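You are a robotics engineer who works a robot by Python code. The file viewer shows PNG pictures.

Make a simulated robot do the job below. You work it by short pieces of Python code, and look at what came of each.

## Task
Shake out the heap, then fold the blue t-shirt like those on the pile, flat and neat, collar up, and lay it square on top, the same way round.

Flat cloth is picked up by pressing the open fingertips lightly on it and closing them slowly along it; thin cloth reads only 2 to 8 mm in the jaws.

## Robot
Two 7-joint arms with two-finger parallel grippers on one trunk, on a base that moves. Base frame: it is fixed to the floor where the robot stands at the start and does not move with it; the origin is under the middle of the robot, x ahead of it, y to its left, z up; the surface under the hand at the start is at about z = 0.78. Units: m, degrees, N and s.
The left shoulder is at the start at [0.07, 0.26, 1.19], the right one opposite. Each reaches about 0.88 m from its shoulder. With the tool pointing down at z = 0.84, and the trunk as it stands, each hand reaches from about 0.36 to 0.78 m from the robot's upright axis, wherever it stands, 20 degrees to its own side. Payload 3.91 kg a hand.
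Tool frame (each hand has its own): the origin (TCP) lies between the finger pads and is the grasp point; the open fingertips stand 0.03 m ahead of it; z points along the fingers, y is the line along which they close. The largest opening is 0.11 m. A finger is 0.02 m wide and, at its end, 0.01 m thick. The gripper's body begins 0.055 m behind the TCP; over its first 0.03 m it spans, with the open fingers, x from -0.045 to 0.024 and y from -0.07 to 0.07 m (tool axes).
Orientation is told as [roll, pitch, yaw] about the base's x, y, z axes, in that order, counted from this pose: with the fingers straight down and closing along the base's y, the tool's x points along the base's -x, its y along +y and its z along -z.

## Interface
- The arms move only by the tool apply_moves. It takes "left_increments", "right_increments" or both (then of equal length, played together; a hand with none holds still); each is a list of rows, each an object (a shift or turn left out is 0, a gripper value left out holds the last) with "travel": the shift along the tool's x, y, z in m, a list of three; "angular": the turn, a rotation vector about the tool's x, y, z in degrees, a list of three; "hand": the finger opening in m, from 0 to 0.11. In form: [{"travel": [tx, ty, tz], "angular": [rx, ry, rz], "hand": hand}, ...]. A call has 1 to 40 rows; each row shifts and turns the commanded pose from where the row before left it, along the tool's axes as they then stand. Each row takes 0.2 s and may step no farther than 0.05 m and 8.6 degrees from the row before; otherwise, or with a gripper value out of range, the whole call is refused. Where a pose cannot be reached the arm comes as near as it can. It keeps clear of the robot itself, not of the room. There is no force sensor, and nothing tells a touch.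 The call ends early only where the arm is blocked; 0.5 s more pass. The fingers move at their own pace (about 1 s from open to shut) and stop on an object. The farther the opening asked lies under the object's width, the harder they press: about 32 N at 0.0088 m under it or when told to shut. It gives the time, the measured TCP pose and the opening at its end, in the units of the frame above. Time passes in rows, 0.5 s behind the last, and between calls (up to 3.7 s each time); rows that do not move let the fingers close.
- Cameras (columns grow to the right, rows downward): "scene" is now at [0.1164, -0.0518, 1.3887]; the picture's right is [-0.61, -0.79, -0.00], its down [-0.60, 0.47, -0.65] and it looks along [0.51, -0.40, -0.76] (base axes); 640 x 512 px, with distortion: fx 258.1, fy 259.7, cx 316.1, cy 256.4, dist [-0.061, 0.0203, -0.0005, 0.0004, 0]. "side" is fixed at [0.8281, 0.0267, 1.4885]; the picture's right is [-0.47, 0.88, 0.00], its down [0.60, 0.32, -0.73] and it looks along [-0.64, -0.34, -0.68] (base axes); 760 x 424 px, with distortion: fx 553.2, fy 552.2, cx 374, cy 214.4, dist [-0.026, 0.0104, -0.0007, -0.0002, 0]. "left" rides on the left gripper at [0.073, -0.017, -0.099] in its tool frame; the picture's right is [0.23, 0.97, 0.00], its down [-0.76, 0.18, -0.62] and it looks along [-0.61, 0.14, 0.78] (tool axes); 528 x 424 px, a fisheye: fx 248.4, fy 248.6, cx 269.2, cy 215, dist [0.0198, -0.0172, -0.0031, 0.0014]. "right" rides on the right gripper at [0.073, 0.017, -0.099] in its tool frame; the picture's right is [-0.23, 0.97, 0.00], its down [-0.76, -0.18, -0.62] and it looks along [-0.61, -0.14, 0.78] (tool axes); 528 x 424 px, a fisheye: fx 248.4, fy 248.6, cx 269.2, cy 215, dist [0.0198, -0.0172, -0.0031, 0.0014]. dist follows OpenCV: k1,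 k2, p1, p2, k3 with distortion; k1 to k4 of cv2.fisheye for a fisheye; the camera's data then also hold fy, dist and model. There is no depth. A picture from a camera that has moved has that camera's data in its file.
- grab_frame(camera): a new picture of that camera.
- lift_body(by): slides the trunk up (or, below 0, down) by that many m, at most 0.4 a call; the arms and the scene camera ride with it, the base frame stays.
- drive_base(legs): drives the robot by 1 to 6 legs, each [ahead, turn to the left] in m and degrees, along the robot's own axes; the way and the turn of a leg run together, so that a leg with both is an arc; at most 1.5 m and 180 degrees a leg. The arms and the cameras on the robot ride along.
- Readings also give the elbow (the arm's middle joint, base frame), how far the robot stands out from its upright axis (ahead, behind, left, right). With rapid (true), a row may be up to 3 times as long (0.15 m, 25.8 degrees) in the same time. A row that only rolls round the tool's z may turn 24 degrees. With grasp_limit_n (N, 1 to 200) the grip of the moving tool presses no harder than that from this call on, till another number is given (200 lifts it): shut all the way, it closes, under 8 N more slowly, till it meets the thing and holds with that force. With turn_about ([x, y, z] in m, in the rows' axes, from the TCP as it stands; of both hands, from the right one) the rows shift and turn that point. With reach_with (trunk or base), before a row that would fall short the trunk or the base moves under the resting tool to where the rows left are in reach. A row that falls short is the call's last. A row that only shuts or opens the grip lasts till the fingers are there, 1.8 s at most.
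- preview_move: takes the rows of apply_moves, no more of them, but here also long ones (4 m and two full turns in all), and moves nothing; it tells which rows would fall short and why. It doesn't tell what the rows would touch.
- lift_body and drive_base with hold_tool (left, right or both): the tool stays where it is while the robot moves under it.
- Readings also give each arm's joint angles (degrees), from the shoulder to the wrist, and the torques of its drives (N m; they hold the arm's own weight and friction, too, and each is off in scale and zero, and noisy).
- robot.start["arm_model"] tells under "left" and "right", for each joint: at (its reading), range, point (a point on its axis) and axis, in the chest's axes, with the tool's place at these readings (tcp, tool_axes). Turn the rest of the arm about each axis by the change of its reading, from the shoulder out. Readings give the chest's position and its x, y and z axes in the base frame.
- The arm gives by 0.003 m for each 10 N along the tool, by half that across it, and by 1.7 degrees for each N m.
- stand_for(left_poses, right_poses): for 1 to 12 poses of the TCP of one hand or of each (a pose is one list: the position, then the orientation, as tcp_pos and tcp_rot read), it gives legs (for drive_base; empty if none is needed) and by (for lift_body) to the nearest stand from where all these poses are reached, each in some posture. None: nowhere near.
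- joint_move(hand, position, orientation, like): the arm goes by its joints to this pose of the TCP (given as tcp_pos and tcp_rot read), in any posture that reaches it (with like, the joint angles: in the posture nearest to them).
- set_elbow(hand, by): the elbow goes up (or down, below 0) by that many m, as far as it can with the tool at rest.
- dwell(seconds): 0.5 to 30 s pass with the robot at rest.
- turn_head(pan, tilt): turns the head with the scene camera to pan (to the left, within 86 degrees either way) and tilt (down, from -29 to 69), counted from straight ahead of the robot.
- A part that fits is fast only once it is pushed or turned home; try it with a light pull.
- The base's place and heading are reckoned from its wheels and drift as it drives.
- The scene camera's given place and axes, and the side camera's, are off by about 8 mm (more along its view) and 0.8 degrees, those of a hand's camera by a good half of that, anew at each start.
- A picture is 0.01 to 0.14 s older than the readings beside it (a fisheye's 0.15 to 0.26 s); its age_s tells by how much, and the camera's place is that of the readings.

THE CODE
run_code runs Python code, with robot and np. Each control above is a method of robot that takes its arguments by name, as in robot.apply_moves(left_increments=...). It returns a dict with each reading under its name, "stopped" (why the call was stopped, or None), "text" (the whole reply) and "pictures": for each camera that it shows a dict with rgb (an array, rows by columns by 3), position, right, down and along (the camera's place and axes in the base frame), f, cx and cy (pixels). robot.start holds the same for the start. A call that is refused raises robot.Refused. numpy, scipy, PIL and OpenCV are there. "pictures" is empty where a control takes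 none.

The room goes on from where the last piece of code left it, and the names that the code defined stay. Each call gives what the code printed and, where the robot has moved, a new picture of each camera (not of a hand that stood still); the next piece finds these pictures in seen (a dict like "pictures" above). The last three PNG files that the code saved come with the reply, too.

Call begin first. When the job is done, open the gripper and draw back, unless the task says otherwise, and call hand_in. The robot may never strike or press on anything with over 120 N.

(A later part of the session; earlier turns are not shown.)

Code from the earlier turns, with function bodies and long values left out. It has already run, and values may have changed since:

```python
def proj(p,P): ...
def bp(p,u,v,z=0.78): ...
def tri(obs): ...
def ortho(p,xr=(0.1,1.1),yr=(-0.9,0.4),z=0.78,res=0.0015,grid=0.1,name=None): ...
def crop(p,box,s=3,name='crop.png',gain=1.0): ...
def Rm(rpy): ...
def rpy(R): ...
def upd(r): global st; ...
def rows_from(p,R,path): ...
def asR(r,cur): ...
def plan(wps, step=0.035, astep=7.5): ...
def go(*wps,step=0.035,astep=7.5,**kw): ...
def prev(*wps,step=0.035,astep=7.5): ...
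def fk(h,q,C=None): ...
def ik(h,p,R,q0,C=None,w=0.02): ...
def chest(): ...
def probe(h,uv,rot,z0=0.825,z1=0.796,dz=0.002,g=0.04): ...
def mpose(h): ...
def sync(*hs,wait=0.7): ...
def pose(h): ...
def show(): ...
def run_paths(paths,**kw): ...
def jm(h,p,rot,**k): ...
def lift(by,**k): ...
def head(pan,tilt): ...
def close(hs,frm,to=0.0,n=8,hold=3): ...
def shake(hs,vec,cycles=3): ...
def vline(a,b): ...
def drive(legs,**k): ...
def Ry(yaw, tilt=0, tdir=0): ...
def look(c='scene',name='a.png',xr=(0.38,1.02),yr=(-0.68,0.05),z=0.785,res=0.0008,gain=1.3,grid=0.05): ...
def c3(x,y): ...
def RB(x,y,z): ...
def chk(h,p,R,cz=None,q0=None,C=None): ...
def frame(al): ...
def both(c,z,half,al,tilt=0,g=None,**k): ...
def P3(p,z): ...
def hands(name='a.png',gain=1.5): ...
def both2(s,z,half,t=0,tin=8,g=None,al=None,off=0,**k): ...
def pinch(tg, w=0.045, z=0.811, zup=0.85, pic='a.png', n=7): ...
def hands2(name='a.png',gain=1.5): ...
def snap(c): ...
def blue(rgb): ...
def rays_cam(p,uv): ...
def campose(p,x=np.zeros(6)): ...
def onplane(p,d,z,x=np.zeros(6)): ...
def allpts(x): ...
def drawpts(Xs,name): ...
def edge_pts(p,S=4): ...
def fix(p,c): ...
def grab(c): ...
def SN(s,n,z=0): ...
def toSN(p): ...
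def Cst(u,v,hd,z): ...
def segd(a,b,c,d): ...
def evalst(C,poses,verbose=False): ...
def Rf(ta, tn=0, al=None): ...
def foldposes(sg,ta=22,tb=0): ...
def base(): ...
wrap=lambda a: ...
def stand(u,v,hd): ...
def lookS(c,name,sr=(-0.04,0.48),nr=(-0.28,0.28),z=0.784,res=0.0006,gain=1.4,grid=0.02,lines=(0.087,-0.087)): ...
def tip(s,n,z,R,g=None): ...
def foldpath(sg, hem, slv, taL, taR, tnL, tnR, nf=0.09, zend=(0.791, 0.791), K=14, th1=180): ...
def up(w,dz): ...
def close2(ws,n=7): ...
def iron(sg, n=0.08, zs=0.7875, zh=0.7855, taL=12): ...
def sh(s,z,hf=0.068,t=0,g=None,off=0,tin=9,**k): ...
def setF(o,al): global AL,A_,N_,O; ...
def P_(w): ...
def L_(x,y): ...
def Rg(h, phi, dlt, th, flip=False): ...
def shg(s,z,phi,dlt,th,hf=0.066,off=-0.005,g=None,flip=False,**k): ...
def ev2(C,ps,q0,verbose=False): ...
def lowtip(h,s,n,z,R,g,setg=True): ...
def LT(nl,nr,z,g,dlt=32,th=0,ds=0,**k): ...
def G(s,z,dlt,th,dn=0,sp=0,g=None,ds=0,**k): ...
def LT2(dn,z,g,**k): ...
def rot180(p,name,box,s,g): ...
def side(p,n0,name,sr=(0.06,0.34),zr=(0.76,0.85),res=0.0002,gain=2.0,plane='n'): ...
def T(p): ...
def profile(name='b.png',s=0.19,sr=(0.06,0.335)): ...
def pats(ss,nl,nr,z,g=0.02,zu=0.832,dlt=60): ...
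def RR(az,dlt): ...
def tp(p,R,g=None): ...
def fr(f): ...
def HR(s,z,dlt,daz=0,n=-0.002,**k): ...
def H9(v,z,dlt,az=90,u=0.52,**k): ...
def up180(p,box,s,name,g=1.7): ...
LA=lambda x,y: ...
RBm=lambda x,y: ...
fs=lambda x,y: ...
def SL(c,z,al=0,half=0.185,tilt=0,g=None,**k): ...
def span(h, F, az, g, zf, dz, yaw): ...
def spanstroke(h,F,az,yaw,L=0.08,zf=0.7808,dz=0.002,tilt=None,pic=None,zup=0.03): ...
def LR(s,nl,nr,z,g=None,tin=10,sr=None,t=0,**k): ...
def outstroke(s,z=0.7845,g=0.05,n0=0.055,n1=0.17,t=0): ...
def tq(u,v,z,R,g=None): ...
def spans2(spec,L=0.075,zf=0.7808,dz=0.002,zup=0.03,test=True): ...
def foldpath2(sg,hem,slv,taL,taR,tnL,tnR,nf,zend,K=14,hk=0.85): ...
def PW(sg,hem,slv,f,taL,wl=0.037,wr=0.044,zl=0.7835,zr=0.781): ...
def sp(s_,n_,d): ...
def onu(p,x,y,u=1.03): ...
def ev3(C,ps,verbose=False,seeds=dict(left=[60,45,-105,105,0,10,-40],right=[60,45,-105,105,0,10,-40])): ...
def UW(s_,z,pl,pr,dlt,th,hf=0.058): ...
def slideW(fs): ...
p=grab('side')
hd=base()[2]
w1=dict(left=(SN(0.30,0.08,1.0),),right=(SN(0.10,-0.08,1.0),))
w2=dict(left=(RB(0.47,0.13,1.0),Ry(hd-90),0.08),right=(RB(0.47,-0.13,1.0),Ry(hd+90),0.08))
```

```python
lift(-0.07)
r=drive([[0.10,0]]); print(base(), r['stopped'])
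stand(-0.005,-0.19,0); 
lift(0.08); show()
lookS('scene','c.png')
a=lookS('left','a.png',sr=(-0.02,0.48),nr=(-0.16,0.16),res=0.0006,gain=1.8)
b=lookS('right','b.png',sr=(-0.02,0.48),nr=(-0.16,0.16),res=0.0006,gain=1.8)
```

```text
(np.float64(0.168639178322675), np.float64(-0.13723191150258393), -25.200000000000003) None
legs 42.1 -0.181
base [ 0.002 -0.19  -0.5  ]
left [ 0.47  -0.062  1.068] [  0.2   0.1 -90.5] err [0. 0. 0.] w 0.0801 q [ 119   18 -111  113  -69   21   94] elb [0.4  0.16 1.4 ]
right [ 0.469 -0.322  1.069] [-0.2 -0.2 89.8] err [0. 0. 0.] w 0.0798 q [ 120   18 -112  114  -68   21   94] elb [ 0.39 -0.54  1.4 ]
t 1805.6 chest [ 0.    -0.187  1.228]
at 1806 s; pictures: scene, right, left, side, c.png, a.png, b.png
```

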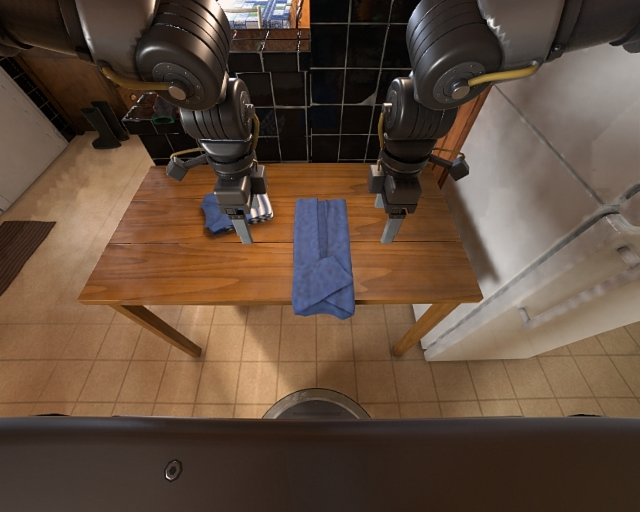

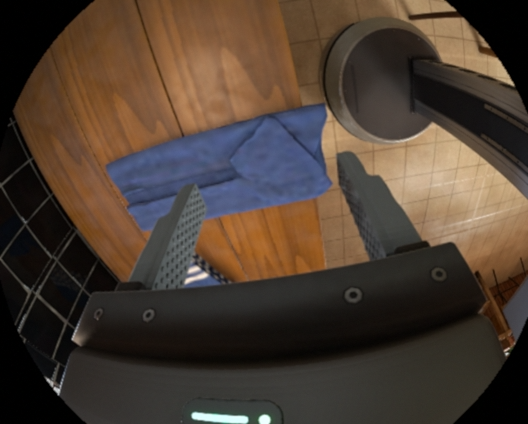

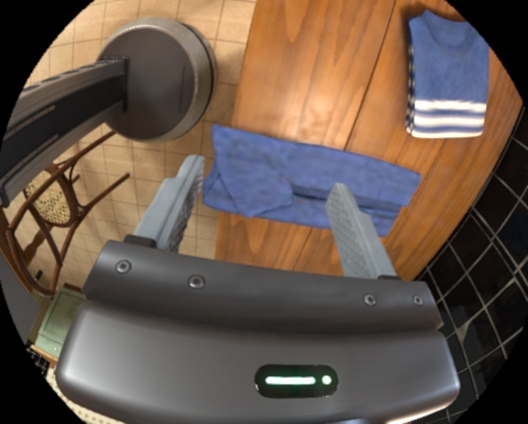

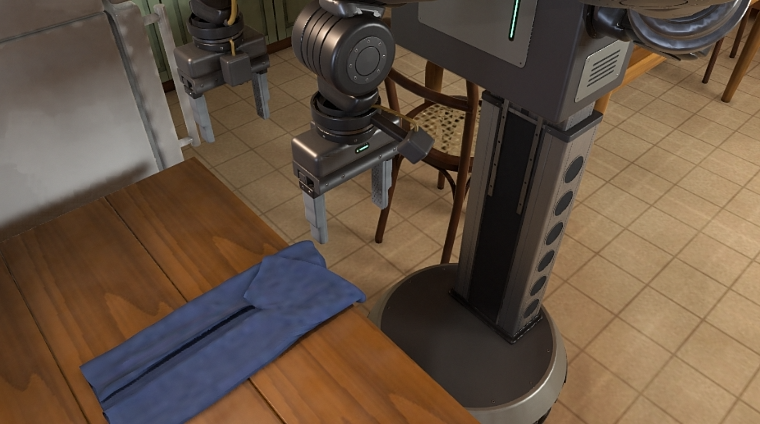

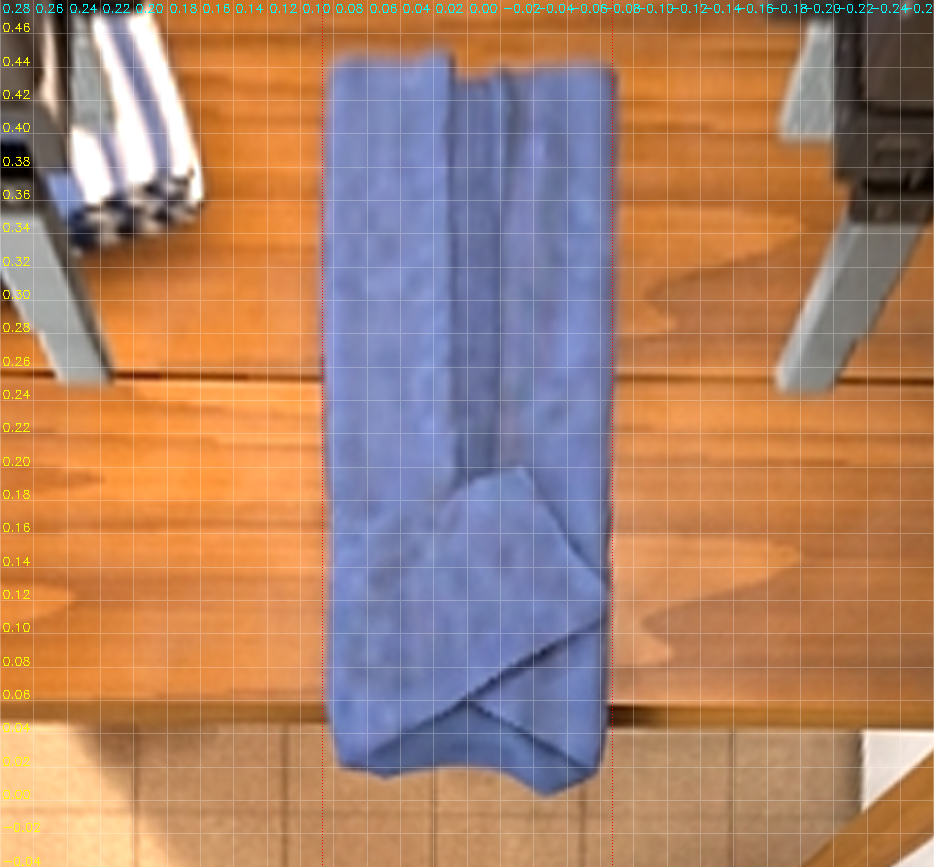

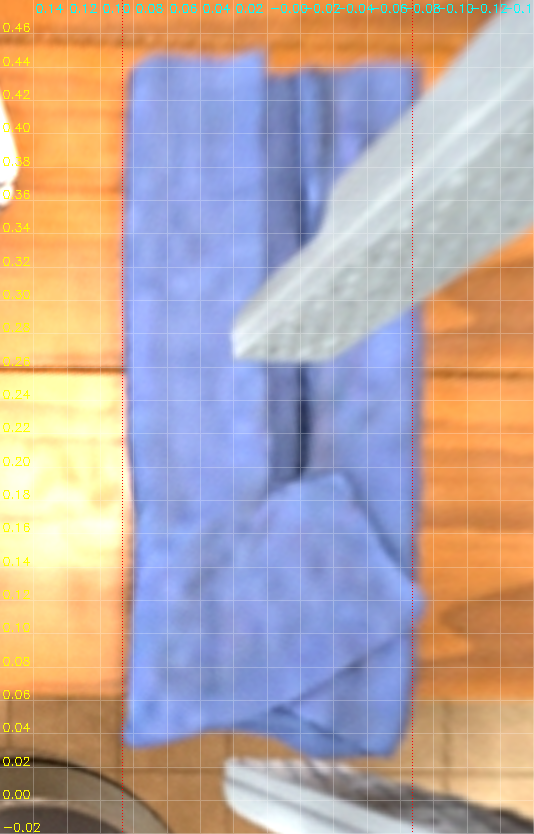

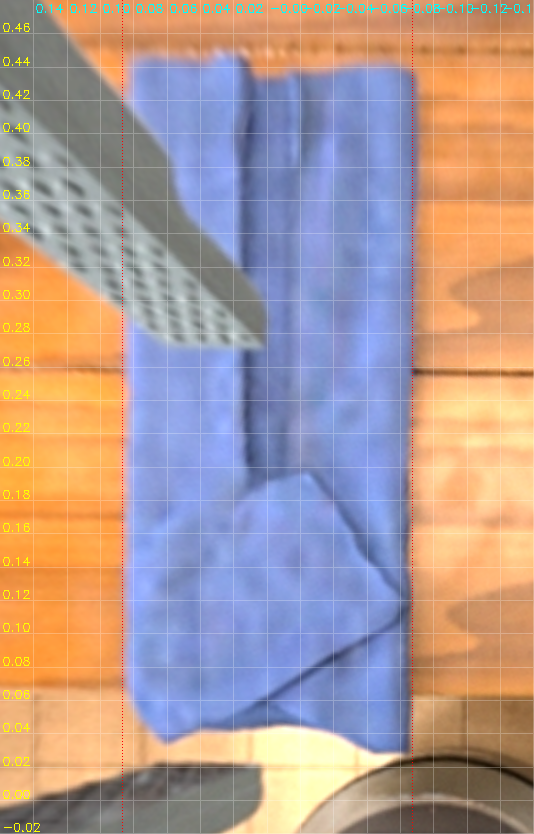

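```python
PH=85
w0=sh(0.05,0.92,0.12,12,0.09)
r=prev(w0)
if 'short' not in r['text']:
    go(w0); show()
    for h in('left','right'):
        r=upd(robot.set_elbow(hand=h,by=-0.2)); print(r['text'][:100])
    sync(); show()
    w1=shg(0.03,0.90,PH,65,0,hf=0.12,g=0.07); w2=shg(0.02,0.86,PH,32,0,hf=0.115,g=0.07)
    r=prev(w1,w2)
```

```text
every row is in reach
left [ 0.404 -0.083  0.949] [ 12.2  -8.9 -91.3] err [-0.5  0.8  0.1] w 0.0903 q [ 104   17 -114  134  -63  -19  113] elb [0.43 0.16 1.31]
right [ 0.406 -0.332  0.951] [-12.   -8.5  92.3] err [-0.5  1.2  2.2] w 0.09 q [ 104   24 -116  135  -62  -18  105] elb [ 0.42 -0.57  1.3 ]
t 1806.8 chest [ 0.001 -0.187  1.232]
time_s: 1807.9
left_tcp_pos: [0.3494, -0.2175, 0.9503]
left_tcp_rot: [12.1, -8.9, -111.8]
left_grip_
time_s: 1809.0
left_tcp_pos: [0.3489, -0.2178, 0.9507]
left_tcp_rot: [12.1, -8.9, -111.7]
left_grip_
left [ 0.403 -0.082  0.951] [ 12.1  -8.9 -91.2] err [0. 0. 0.] w 0.0903 q [ 92  20 -96 135 -82 -17 114] elb [0.44 0.17 1.23]
right [ 0.406 -0.332  0.951] [-12.3  -8.6  92.5] err [0. 0. 0.] w 0.09 q [ 90  27 -94 136 -83 -16 106] elb [ 0.42 -0.59  1.22]
t 1809.7 chest [ 0.001 -0.187  1.224]
every row is in reach
at 1810 s; pictures: scene, right, left, side
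```

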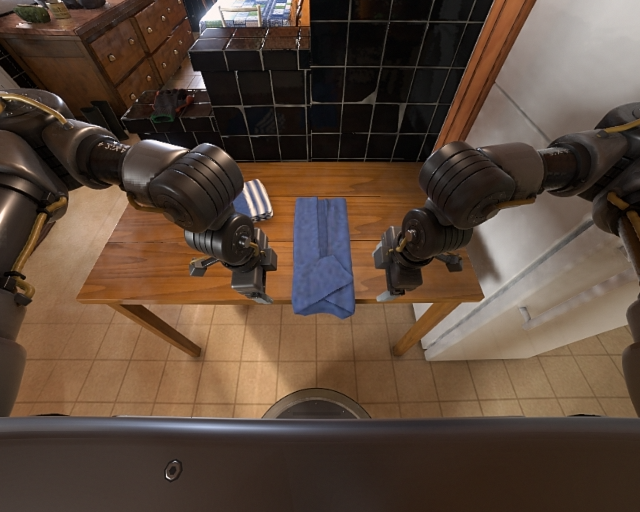

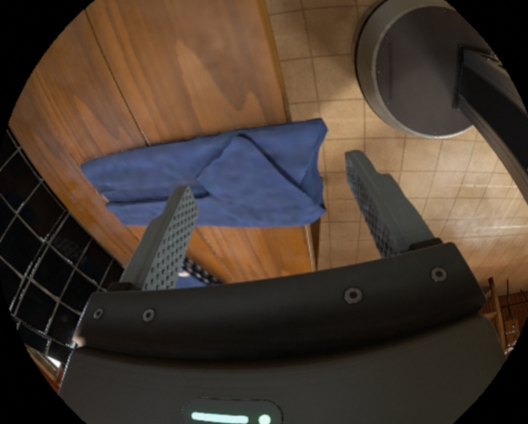

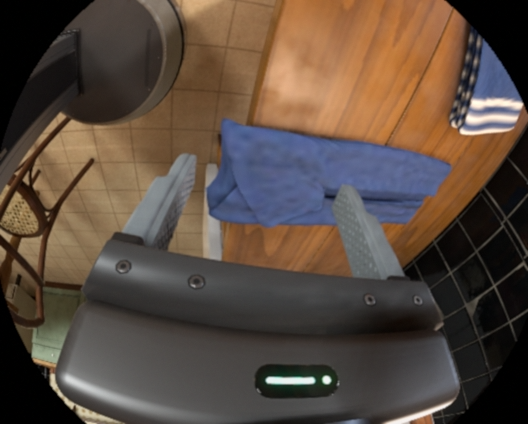

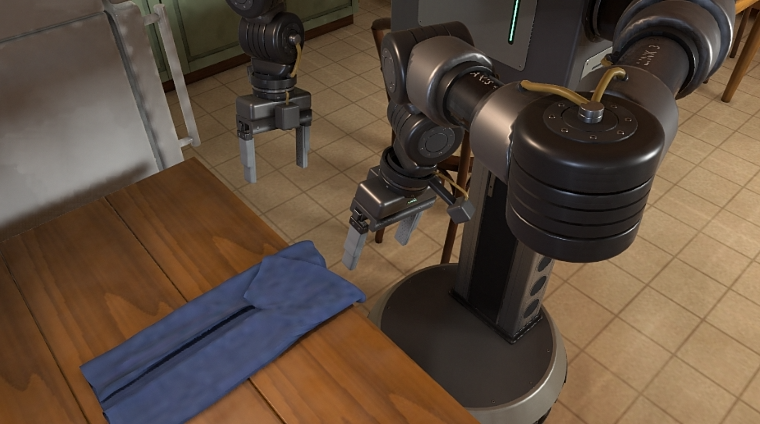

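```python
go(w1); show(); go(w2); show()
go(shg(0.03,0.81,PH,32,0,hf=0.108,g=0.07,step=0.02),dict(left=(None,),n=2)); show()
a=lookS('left','a.png',sr=(-0.02,0.12),nr=(-0.02,0.2),z=0.780,res=0.0003,gain=1.5,grid=0.01)
b=lookS('right','b.png',sr=(-0.02,0.12),nr=(-0.2,0.02),z=0.780,res=0.0003,gain=1.5,grid=0.01)
hands('c.png')
print(a['position'],b['position'])
```

```text
left [ 0.391 -0.083  0.926] [  24.7    0.1 -174.5] err [ 0.7 -1.5 -1.5] w 0.0697 q [ 86  34 -99 132 -59 -15   7] elb [0.4  0.26 1.2 ]
right [ 0.393 -0.347  0.926] [-25.3   0.  175.6] err [ 1.3 -0.8 -1. ] w 0.0698 q [ 84  44 -97 132 -59 -10  -4] elb [ 0.36 -0.69  1.19]
t 1812.6 chest [ 0.001 -0.188  1.227]
left [ 0.381 -0.075  0.875] [  57.9    0.1 -174.5] err [ 2.5 -1.8 -1.4] w 0.0697 q [ 55  54 -93 123 -20  -4 -38] elb [0.28 0.36 1.09]
right [ 0.38  -0.356  0.875] [-58.1   0.  175.7] err [-0.9 -1.4 -1.4] w 0.0698 q [ 56  60 -93 121 -22   7 -42] elb [ 0.25 -0.76  1.1 ]
t 1814.2 chest [ 0.001 -0.188  1.227]
left [ 0.39  -0.082  0.824] [  57.9    0.1 -174.5] err [ 1.4 -1.1 -2.2] w 0.0697 q [ 52  50 -96 114 -16   0 -43] elb [0.29 0.34 1.06]
right [ 0.389 -0.346  0.825] [-58.2  -0.2 175.6] err [-1.6  0.7 -0.6] w 0.0698 q [ 53  56 -95 113 -18   8 -46] elb [ 0.25 -0.74  1.08]
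t 1815.3 chest [-0.    -0.187  1.228]
[0.458 0.02  0.861] [ 0.453 -0.437  0.857]
at 1815 s; pictures: scene, right, left, side, a.png, b.png, c.png
```

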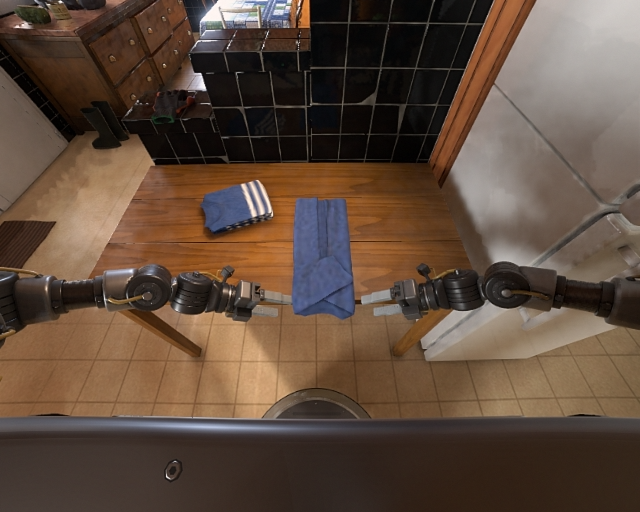

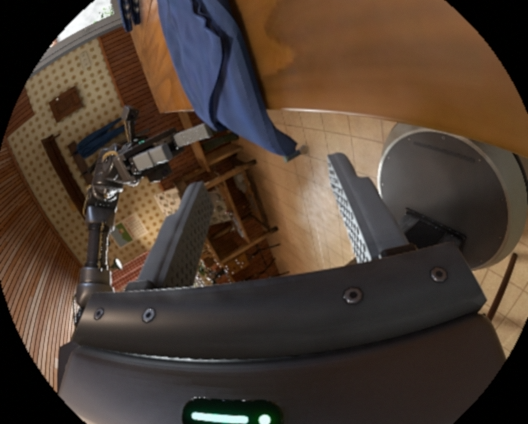

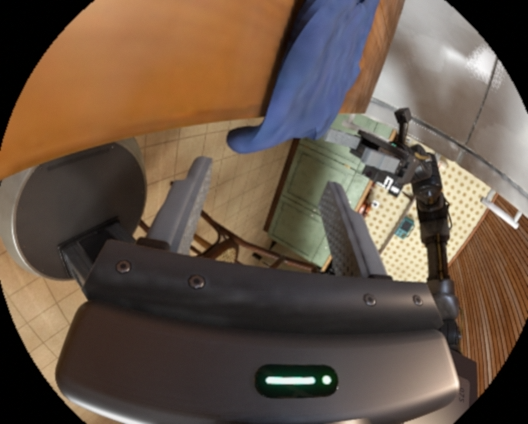

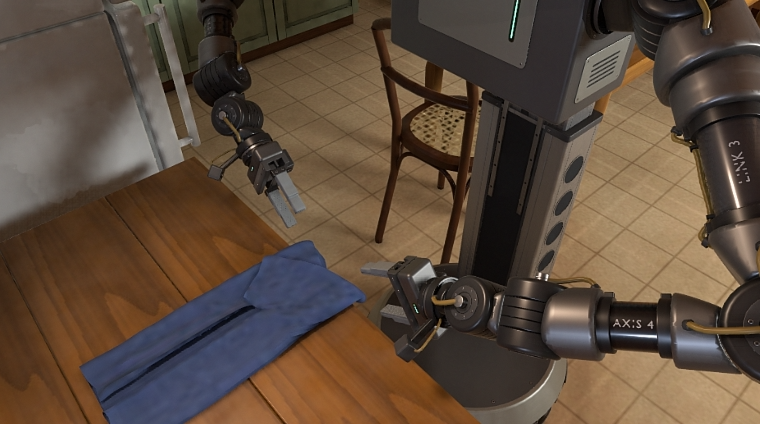

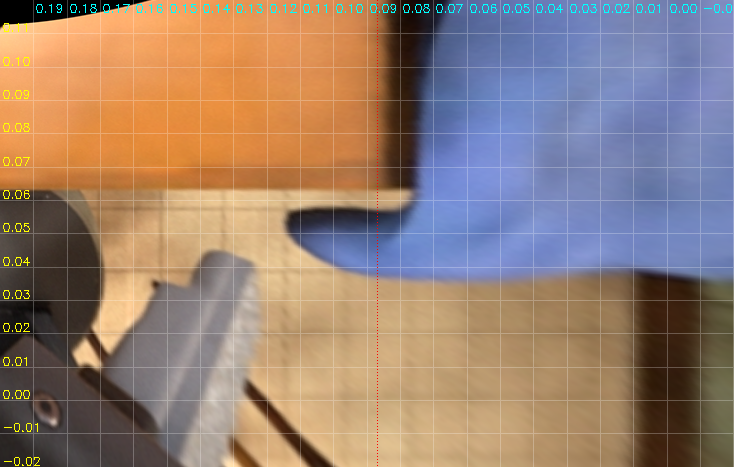

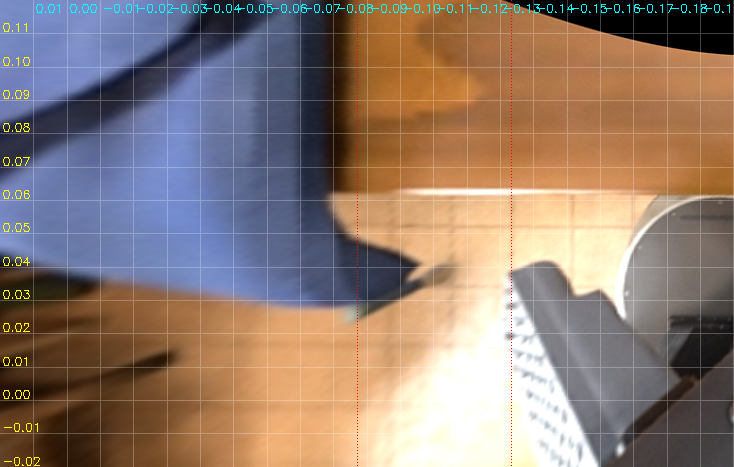

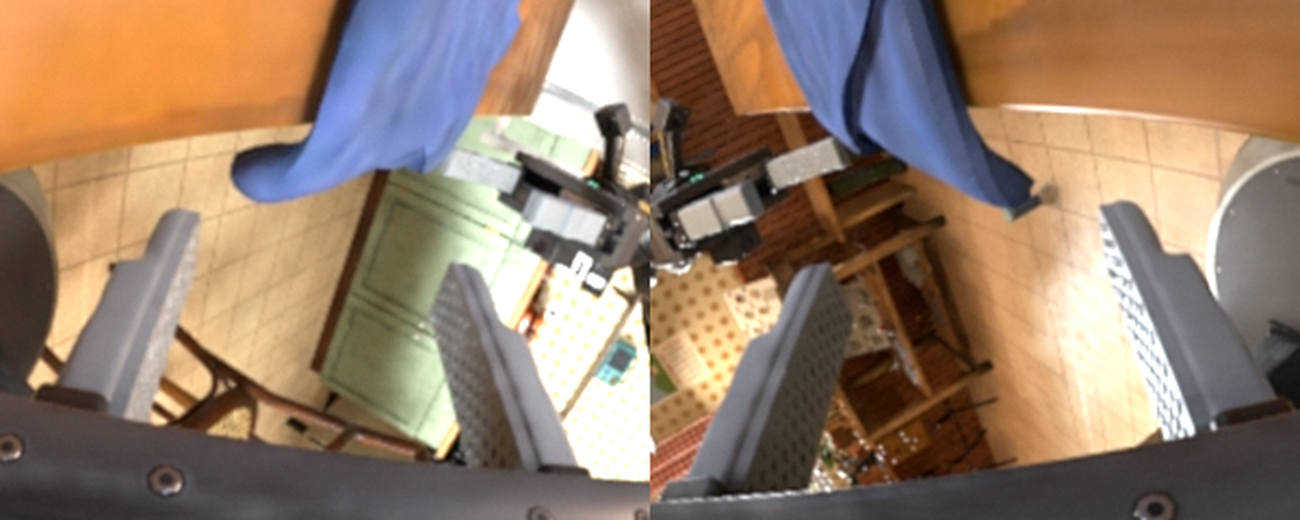

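```python
a=grab('left'); b=grab('right')
crop(a,(200,60,380,180),6,'a.png',2.0); crop(b,(170,60,330,180),6,'b.png',2.2)
p=grab('side'); crop(p,(280,225,400,325),9,'c.png',1.6)
```

```text
at 1815 s; pictures: a.png, b.png, c.png
```

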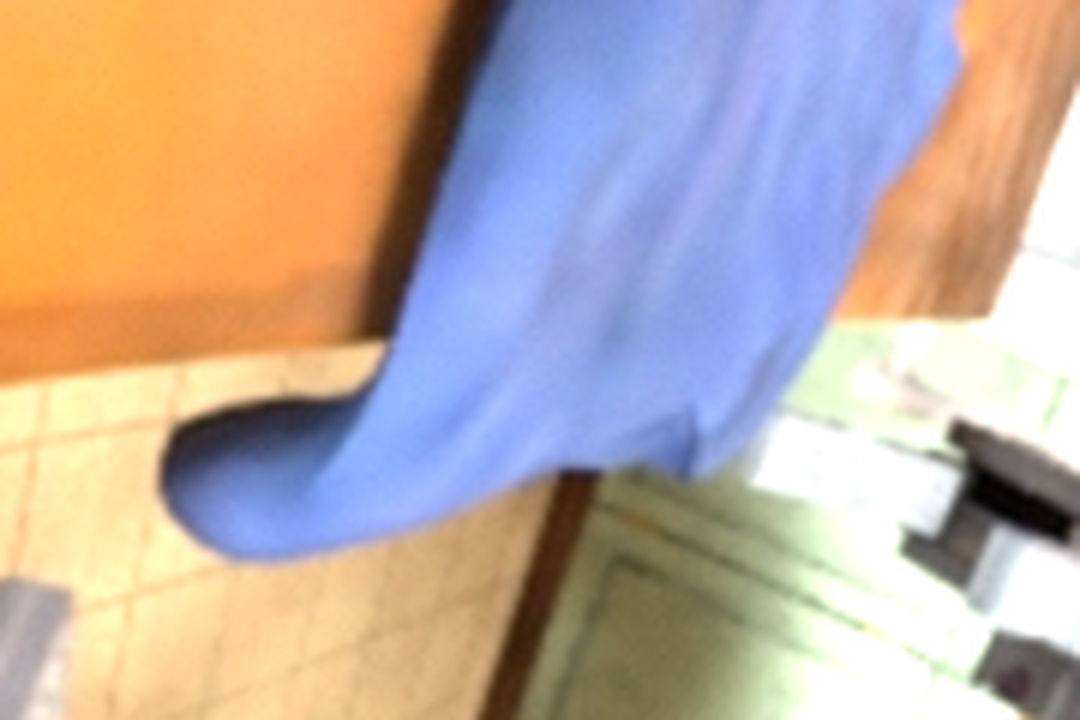

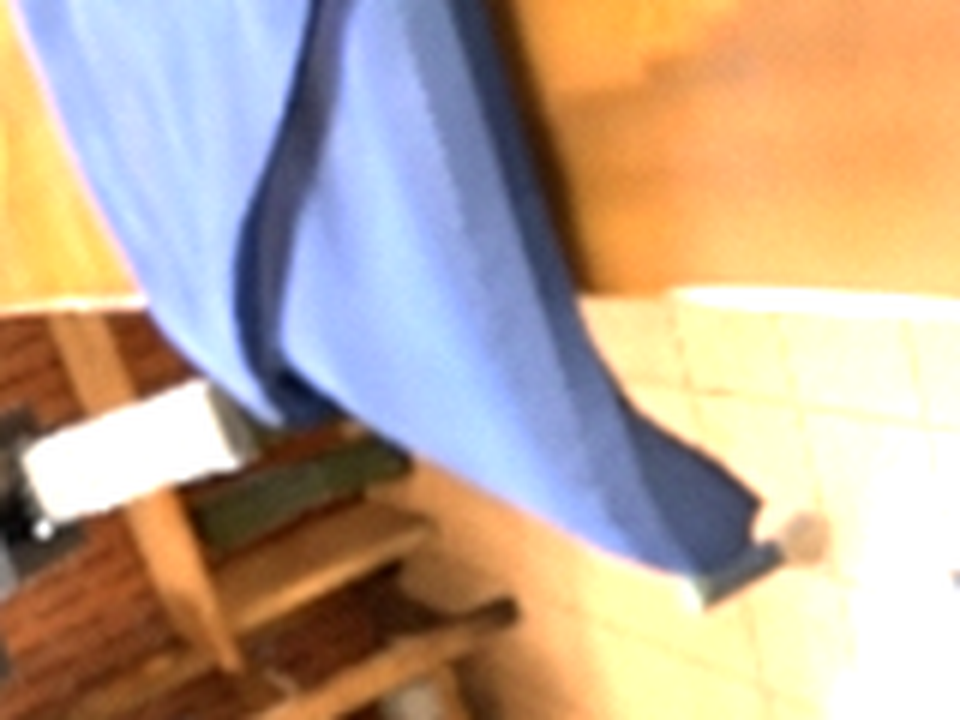

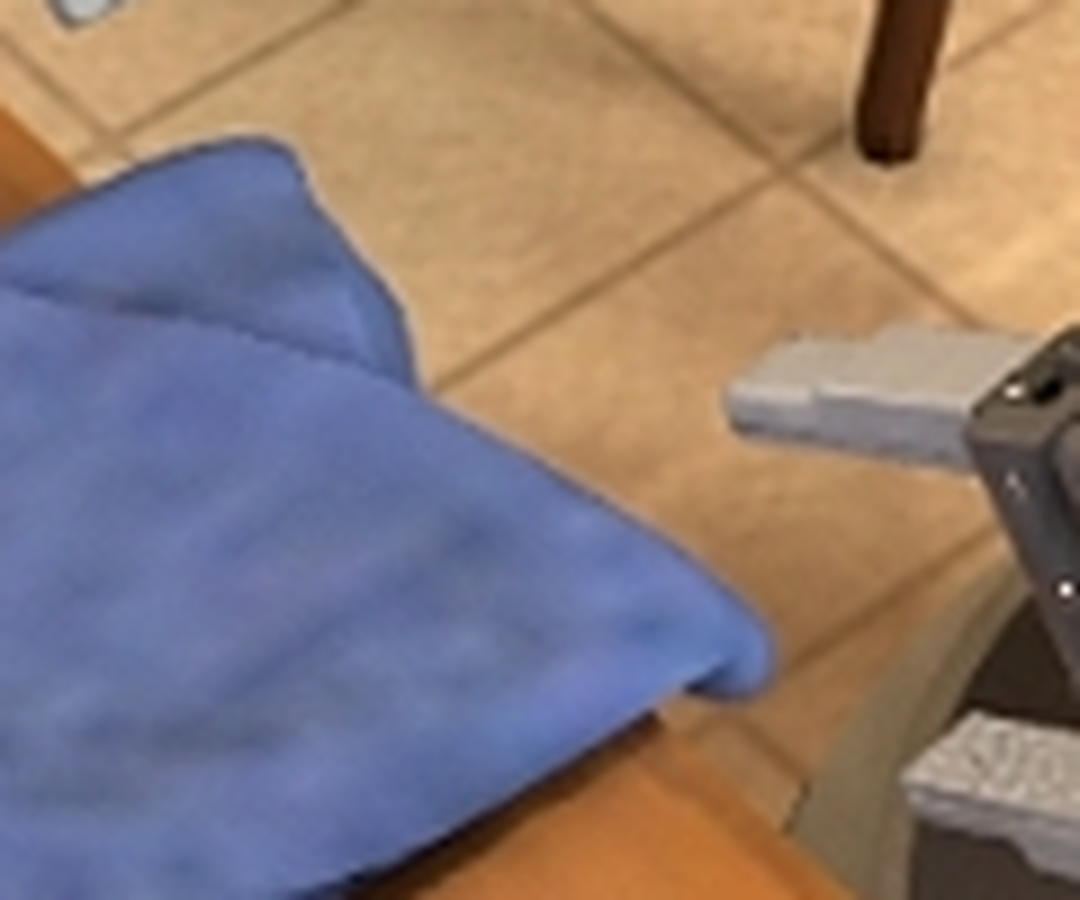

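```python
go(LT(0.125,-0.125,0.76,0.09,ds=-0.004,step=0.012),LT(0.118,-0.118,0.737,0.09,ds=-0.003,step=0.010),dict(left=(None,),n=2)); show()
a2=grab('left'); b2=grab('right'); print(toSN(a2['position']),a2['position'][2],toSN(b2['position']),b2['position'][2])
crop(a2,(200,60,420,240),5,'a.png',2.0); crop(b2,(140,60,360,240),5,'b.png',2.2)
p=grab('scene'); crop(p,(260,260,390,340),9,'c.png',1.4)
```

```text
left [ 0.4   -0.09   0.788] [  57.9    0.1 -174.5] err [ 1.1 -0.9 -2.8] w 0.0903 q [ 50  46 -96 107 -15   2 -46] elb [0.29 0.32 1.04]
right [ 0.405 -0.329  0.79 ] [-58.2  -0.2 175.6] err [ 1.  -1.1 -1.4] w 0.0898 q [ 51  50 -95 105 -17  10 -48] elb [ 0.27 -0.72  1.05]
t 1816.9 chest [ 0.    -0.187  1.228]
[0.106 0.219] 0.824656782242157 [ 0.107 -0.21 ] 0.8231448814090605
at 1817 s; pictures: scene, right, left, side, a.png, b.png, c.png
```

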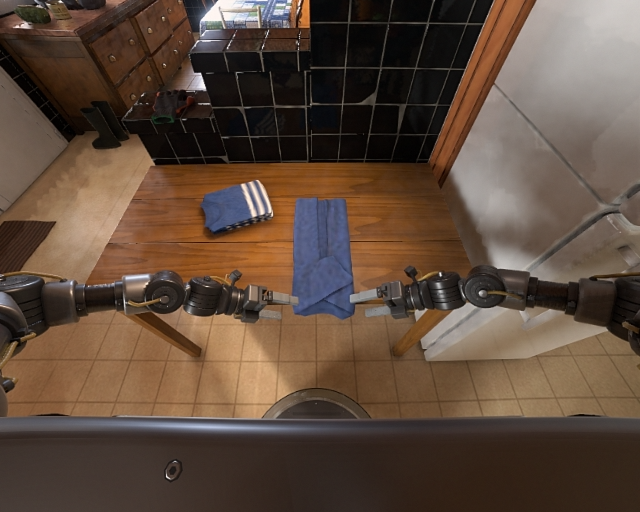

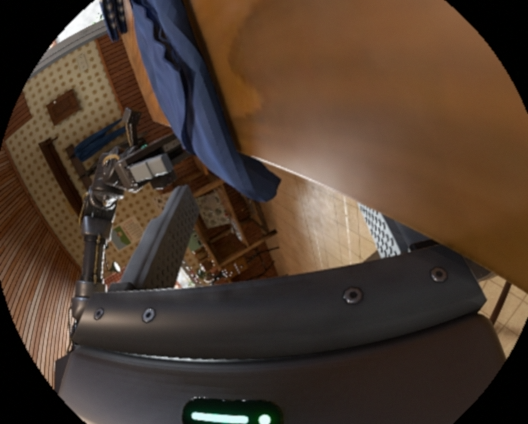

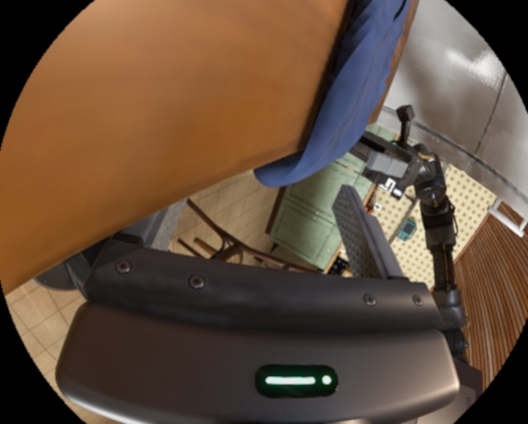

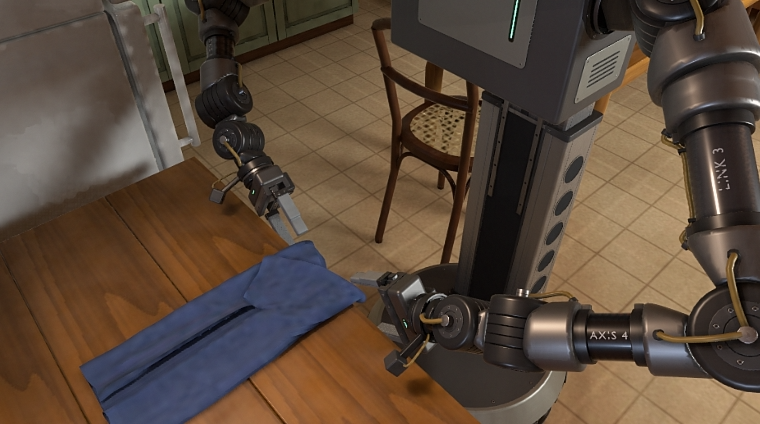

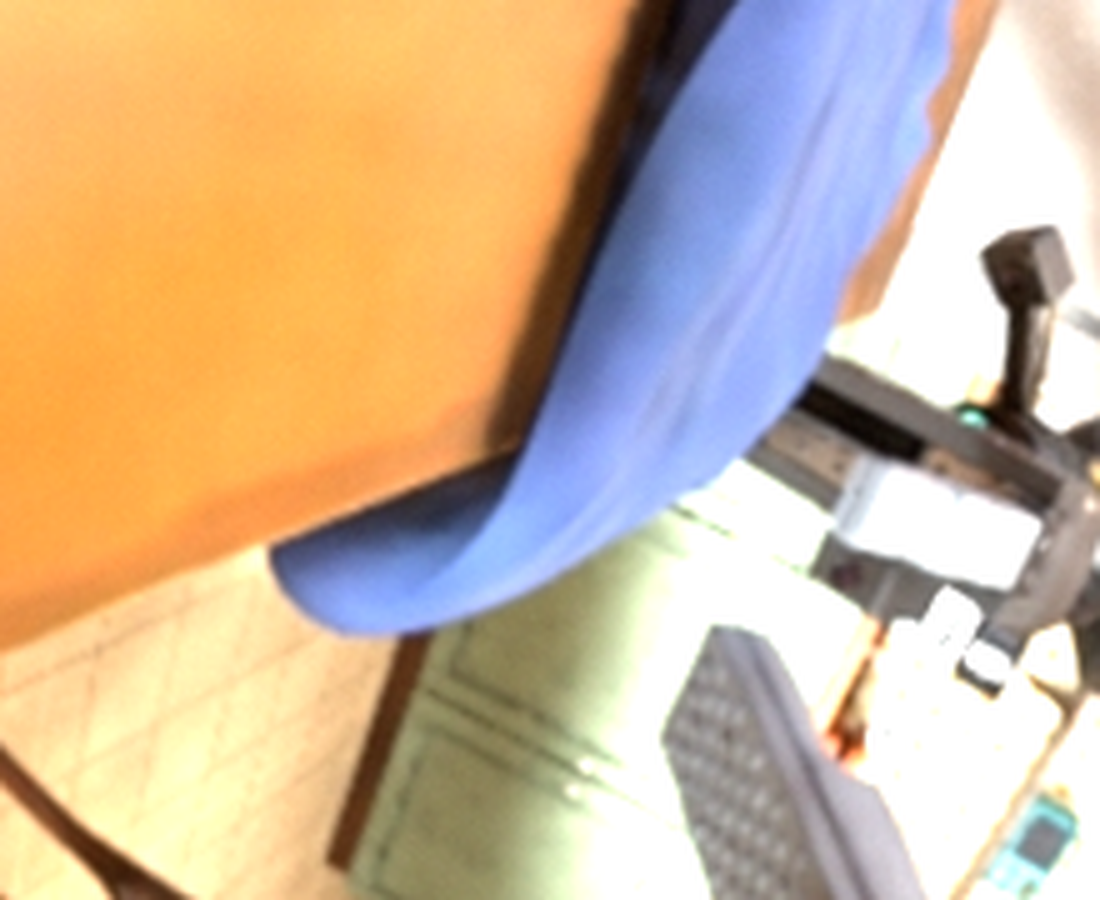

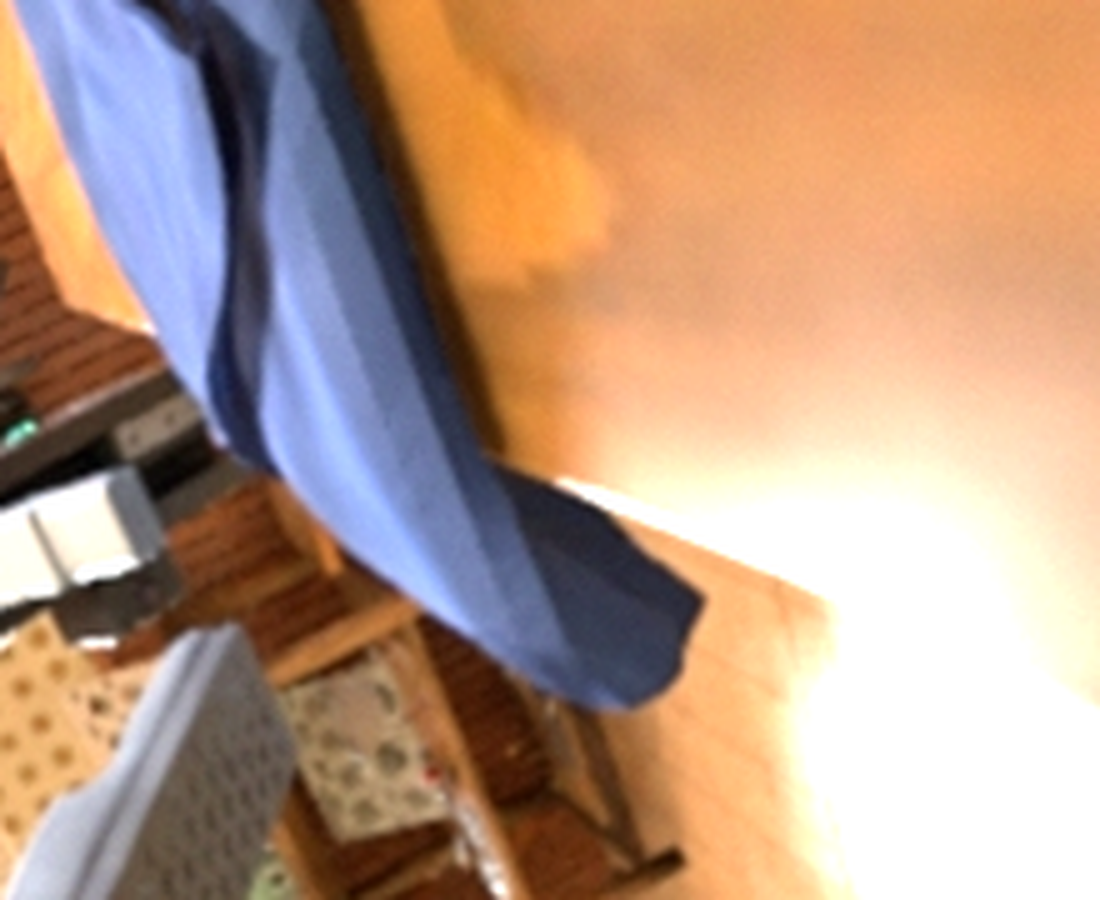

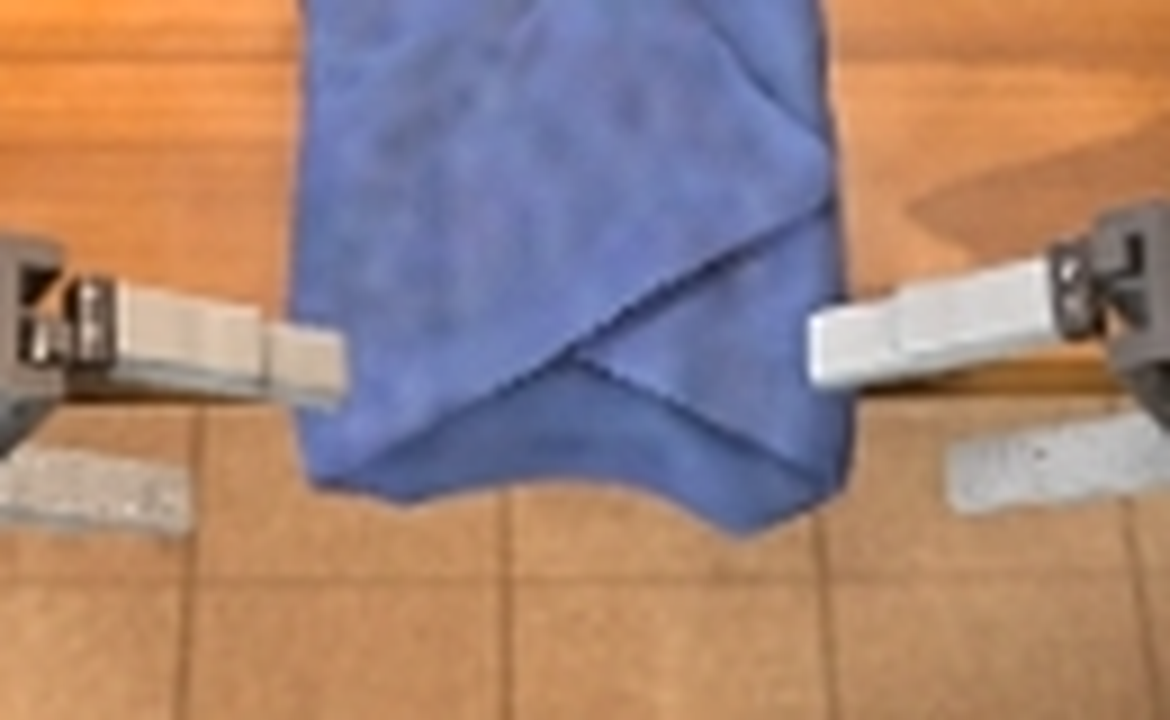

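```python
for nm,l in [('Llow',[(a,226.7,138.3),(a2,254,171)]),('Lout',[(a,200+260/6,60+560/6),(a2,200+370/5,60+635/5)]),('Rlow',[(b,296.7,144.2),(b2,281,180)]),('Rout',[(b,170+690/6,60+575/6),(b2,140+620/5,60+708/5)])]:
    r_=tri(l); P=r_[0] if isinstance(r_,tuple) else r_
    print(nm,r_,np.round(toSN(P),3))
```

```text
Llow (array([ 0.396, -0.134,  0.751]), [array([-1.2,  1. ]), array([ 1.4, -1.1])]) [0.035 0.075]
Lout (array([ 0.389, -0.138,  0.767]), [array([-0.6,  0.5]), array([ 0.6, -0.6])]) [0.028 0.071]
Rlow (array([ 0.375, -0.245,  0.737]), [array([-0.5, -0.2]), array([0.5, 0.2])]) [ 0.013 -0.036]
Rout (array([ 0.383, -0.276,  0.77 ]), [array([-0.7, -0.3]), array([0.8, 0.3])]) [ 0.021 -0.067]
at 1817 s; pictures: none, as the robot has not moved
```

```python
def LX(sl,nl,pl,sr,nr,pr,z,g,dlt=32,zr=None,**k):
    return dict(left=lowtip('left',sl,nl,z,Rg('left',pl,dlt,0),g),right=lowtip('right',sr,nr,z if zr is None else zr,Rg('right',pr,dlt,0),g),**k)
W=[LX(0.046,0.112,76,0.044,-0.112,80,0.729,0.105,step=0.008),dict(left=(None,),n=2),LX(0.048,0.060,76,0.0445,-0.066,80,0.729,0.105,step=0.009),dict(left=(None,),n=1)]
r=prev(*W)
if 'short' not in r['text']:
    go(*W); show(); hands('a.png',2.0)
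    go(LX(0.048,0.058,76,0.0445,-0.064,80,0.752,0.095,step=0.006),LX(0.043,0.056,82,0.0435,-0.062,83,0.774,0.08,step=0.006),dict(left=(None,),n=2)); show(); hands('b.png',2.0)
    p=grab('scene'); crop(p,(260,260,390,340),9,'c.png',1.4)
```

```text
every row is in reach
left [ 0.41  -0.151  0.787] [  57.9    0.1 -165.7] err [-0.4 -0.3 -2.5] w 0.1052 q [ 46  38 -93 108 -10 -12 -42] elb [0.3  0.28 1.01]
right [ 0.407 -0.27   0.789] [-58.1  -0.2 170.7] err [-0.4  2.3 -0.6] w 0.1048 q [ 48  44 -93 107 -14  -2 -44] elb [ 0.28 -0.69  1.02]
t 1819.6 chest [-0.    -0.187  1.228]
left [ 0.405 -0.151  0.824] [  58.     0.  -171.5] err [ 1.3 -2.6  0.1] w 0.0799 q [ 50  40 -93 112 -17 -10 -40] elb [0.31 0.29 1.03]
right [ 0.405 -0.277  0.823] [-58.   -0.2 173.6] err [-0.5 -2.4 -0.6] w 0.0798 q [ 52  46 -94 111 -18  -1 -42] elb [ 0.29 -0.7   1.05]
t 1821.6 chest [ 0.001 -0.188  1.228]
at 1822 s; pictures: scene, right, left, side, a.png, b.png, c.png
```

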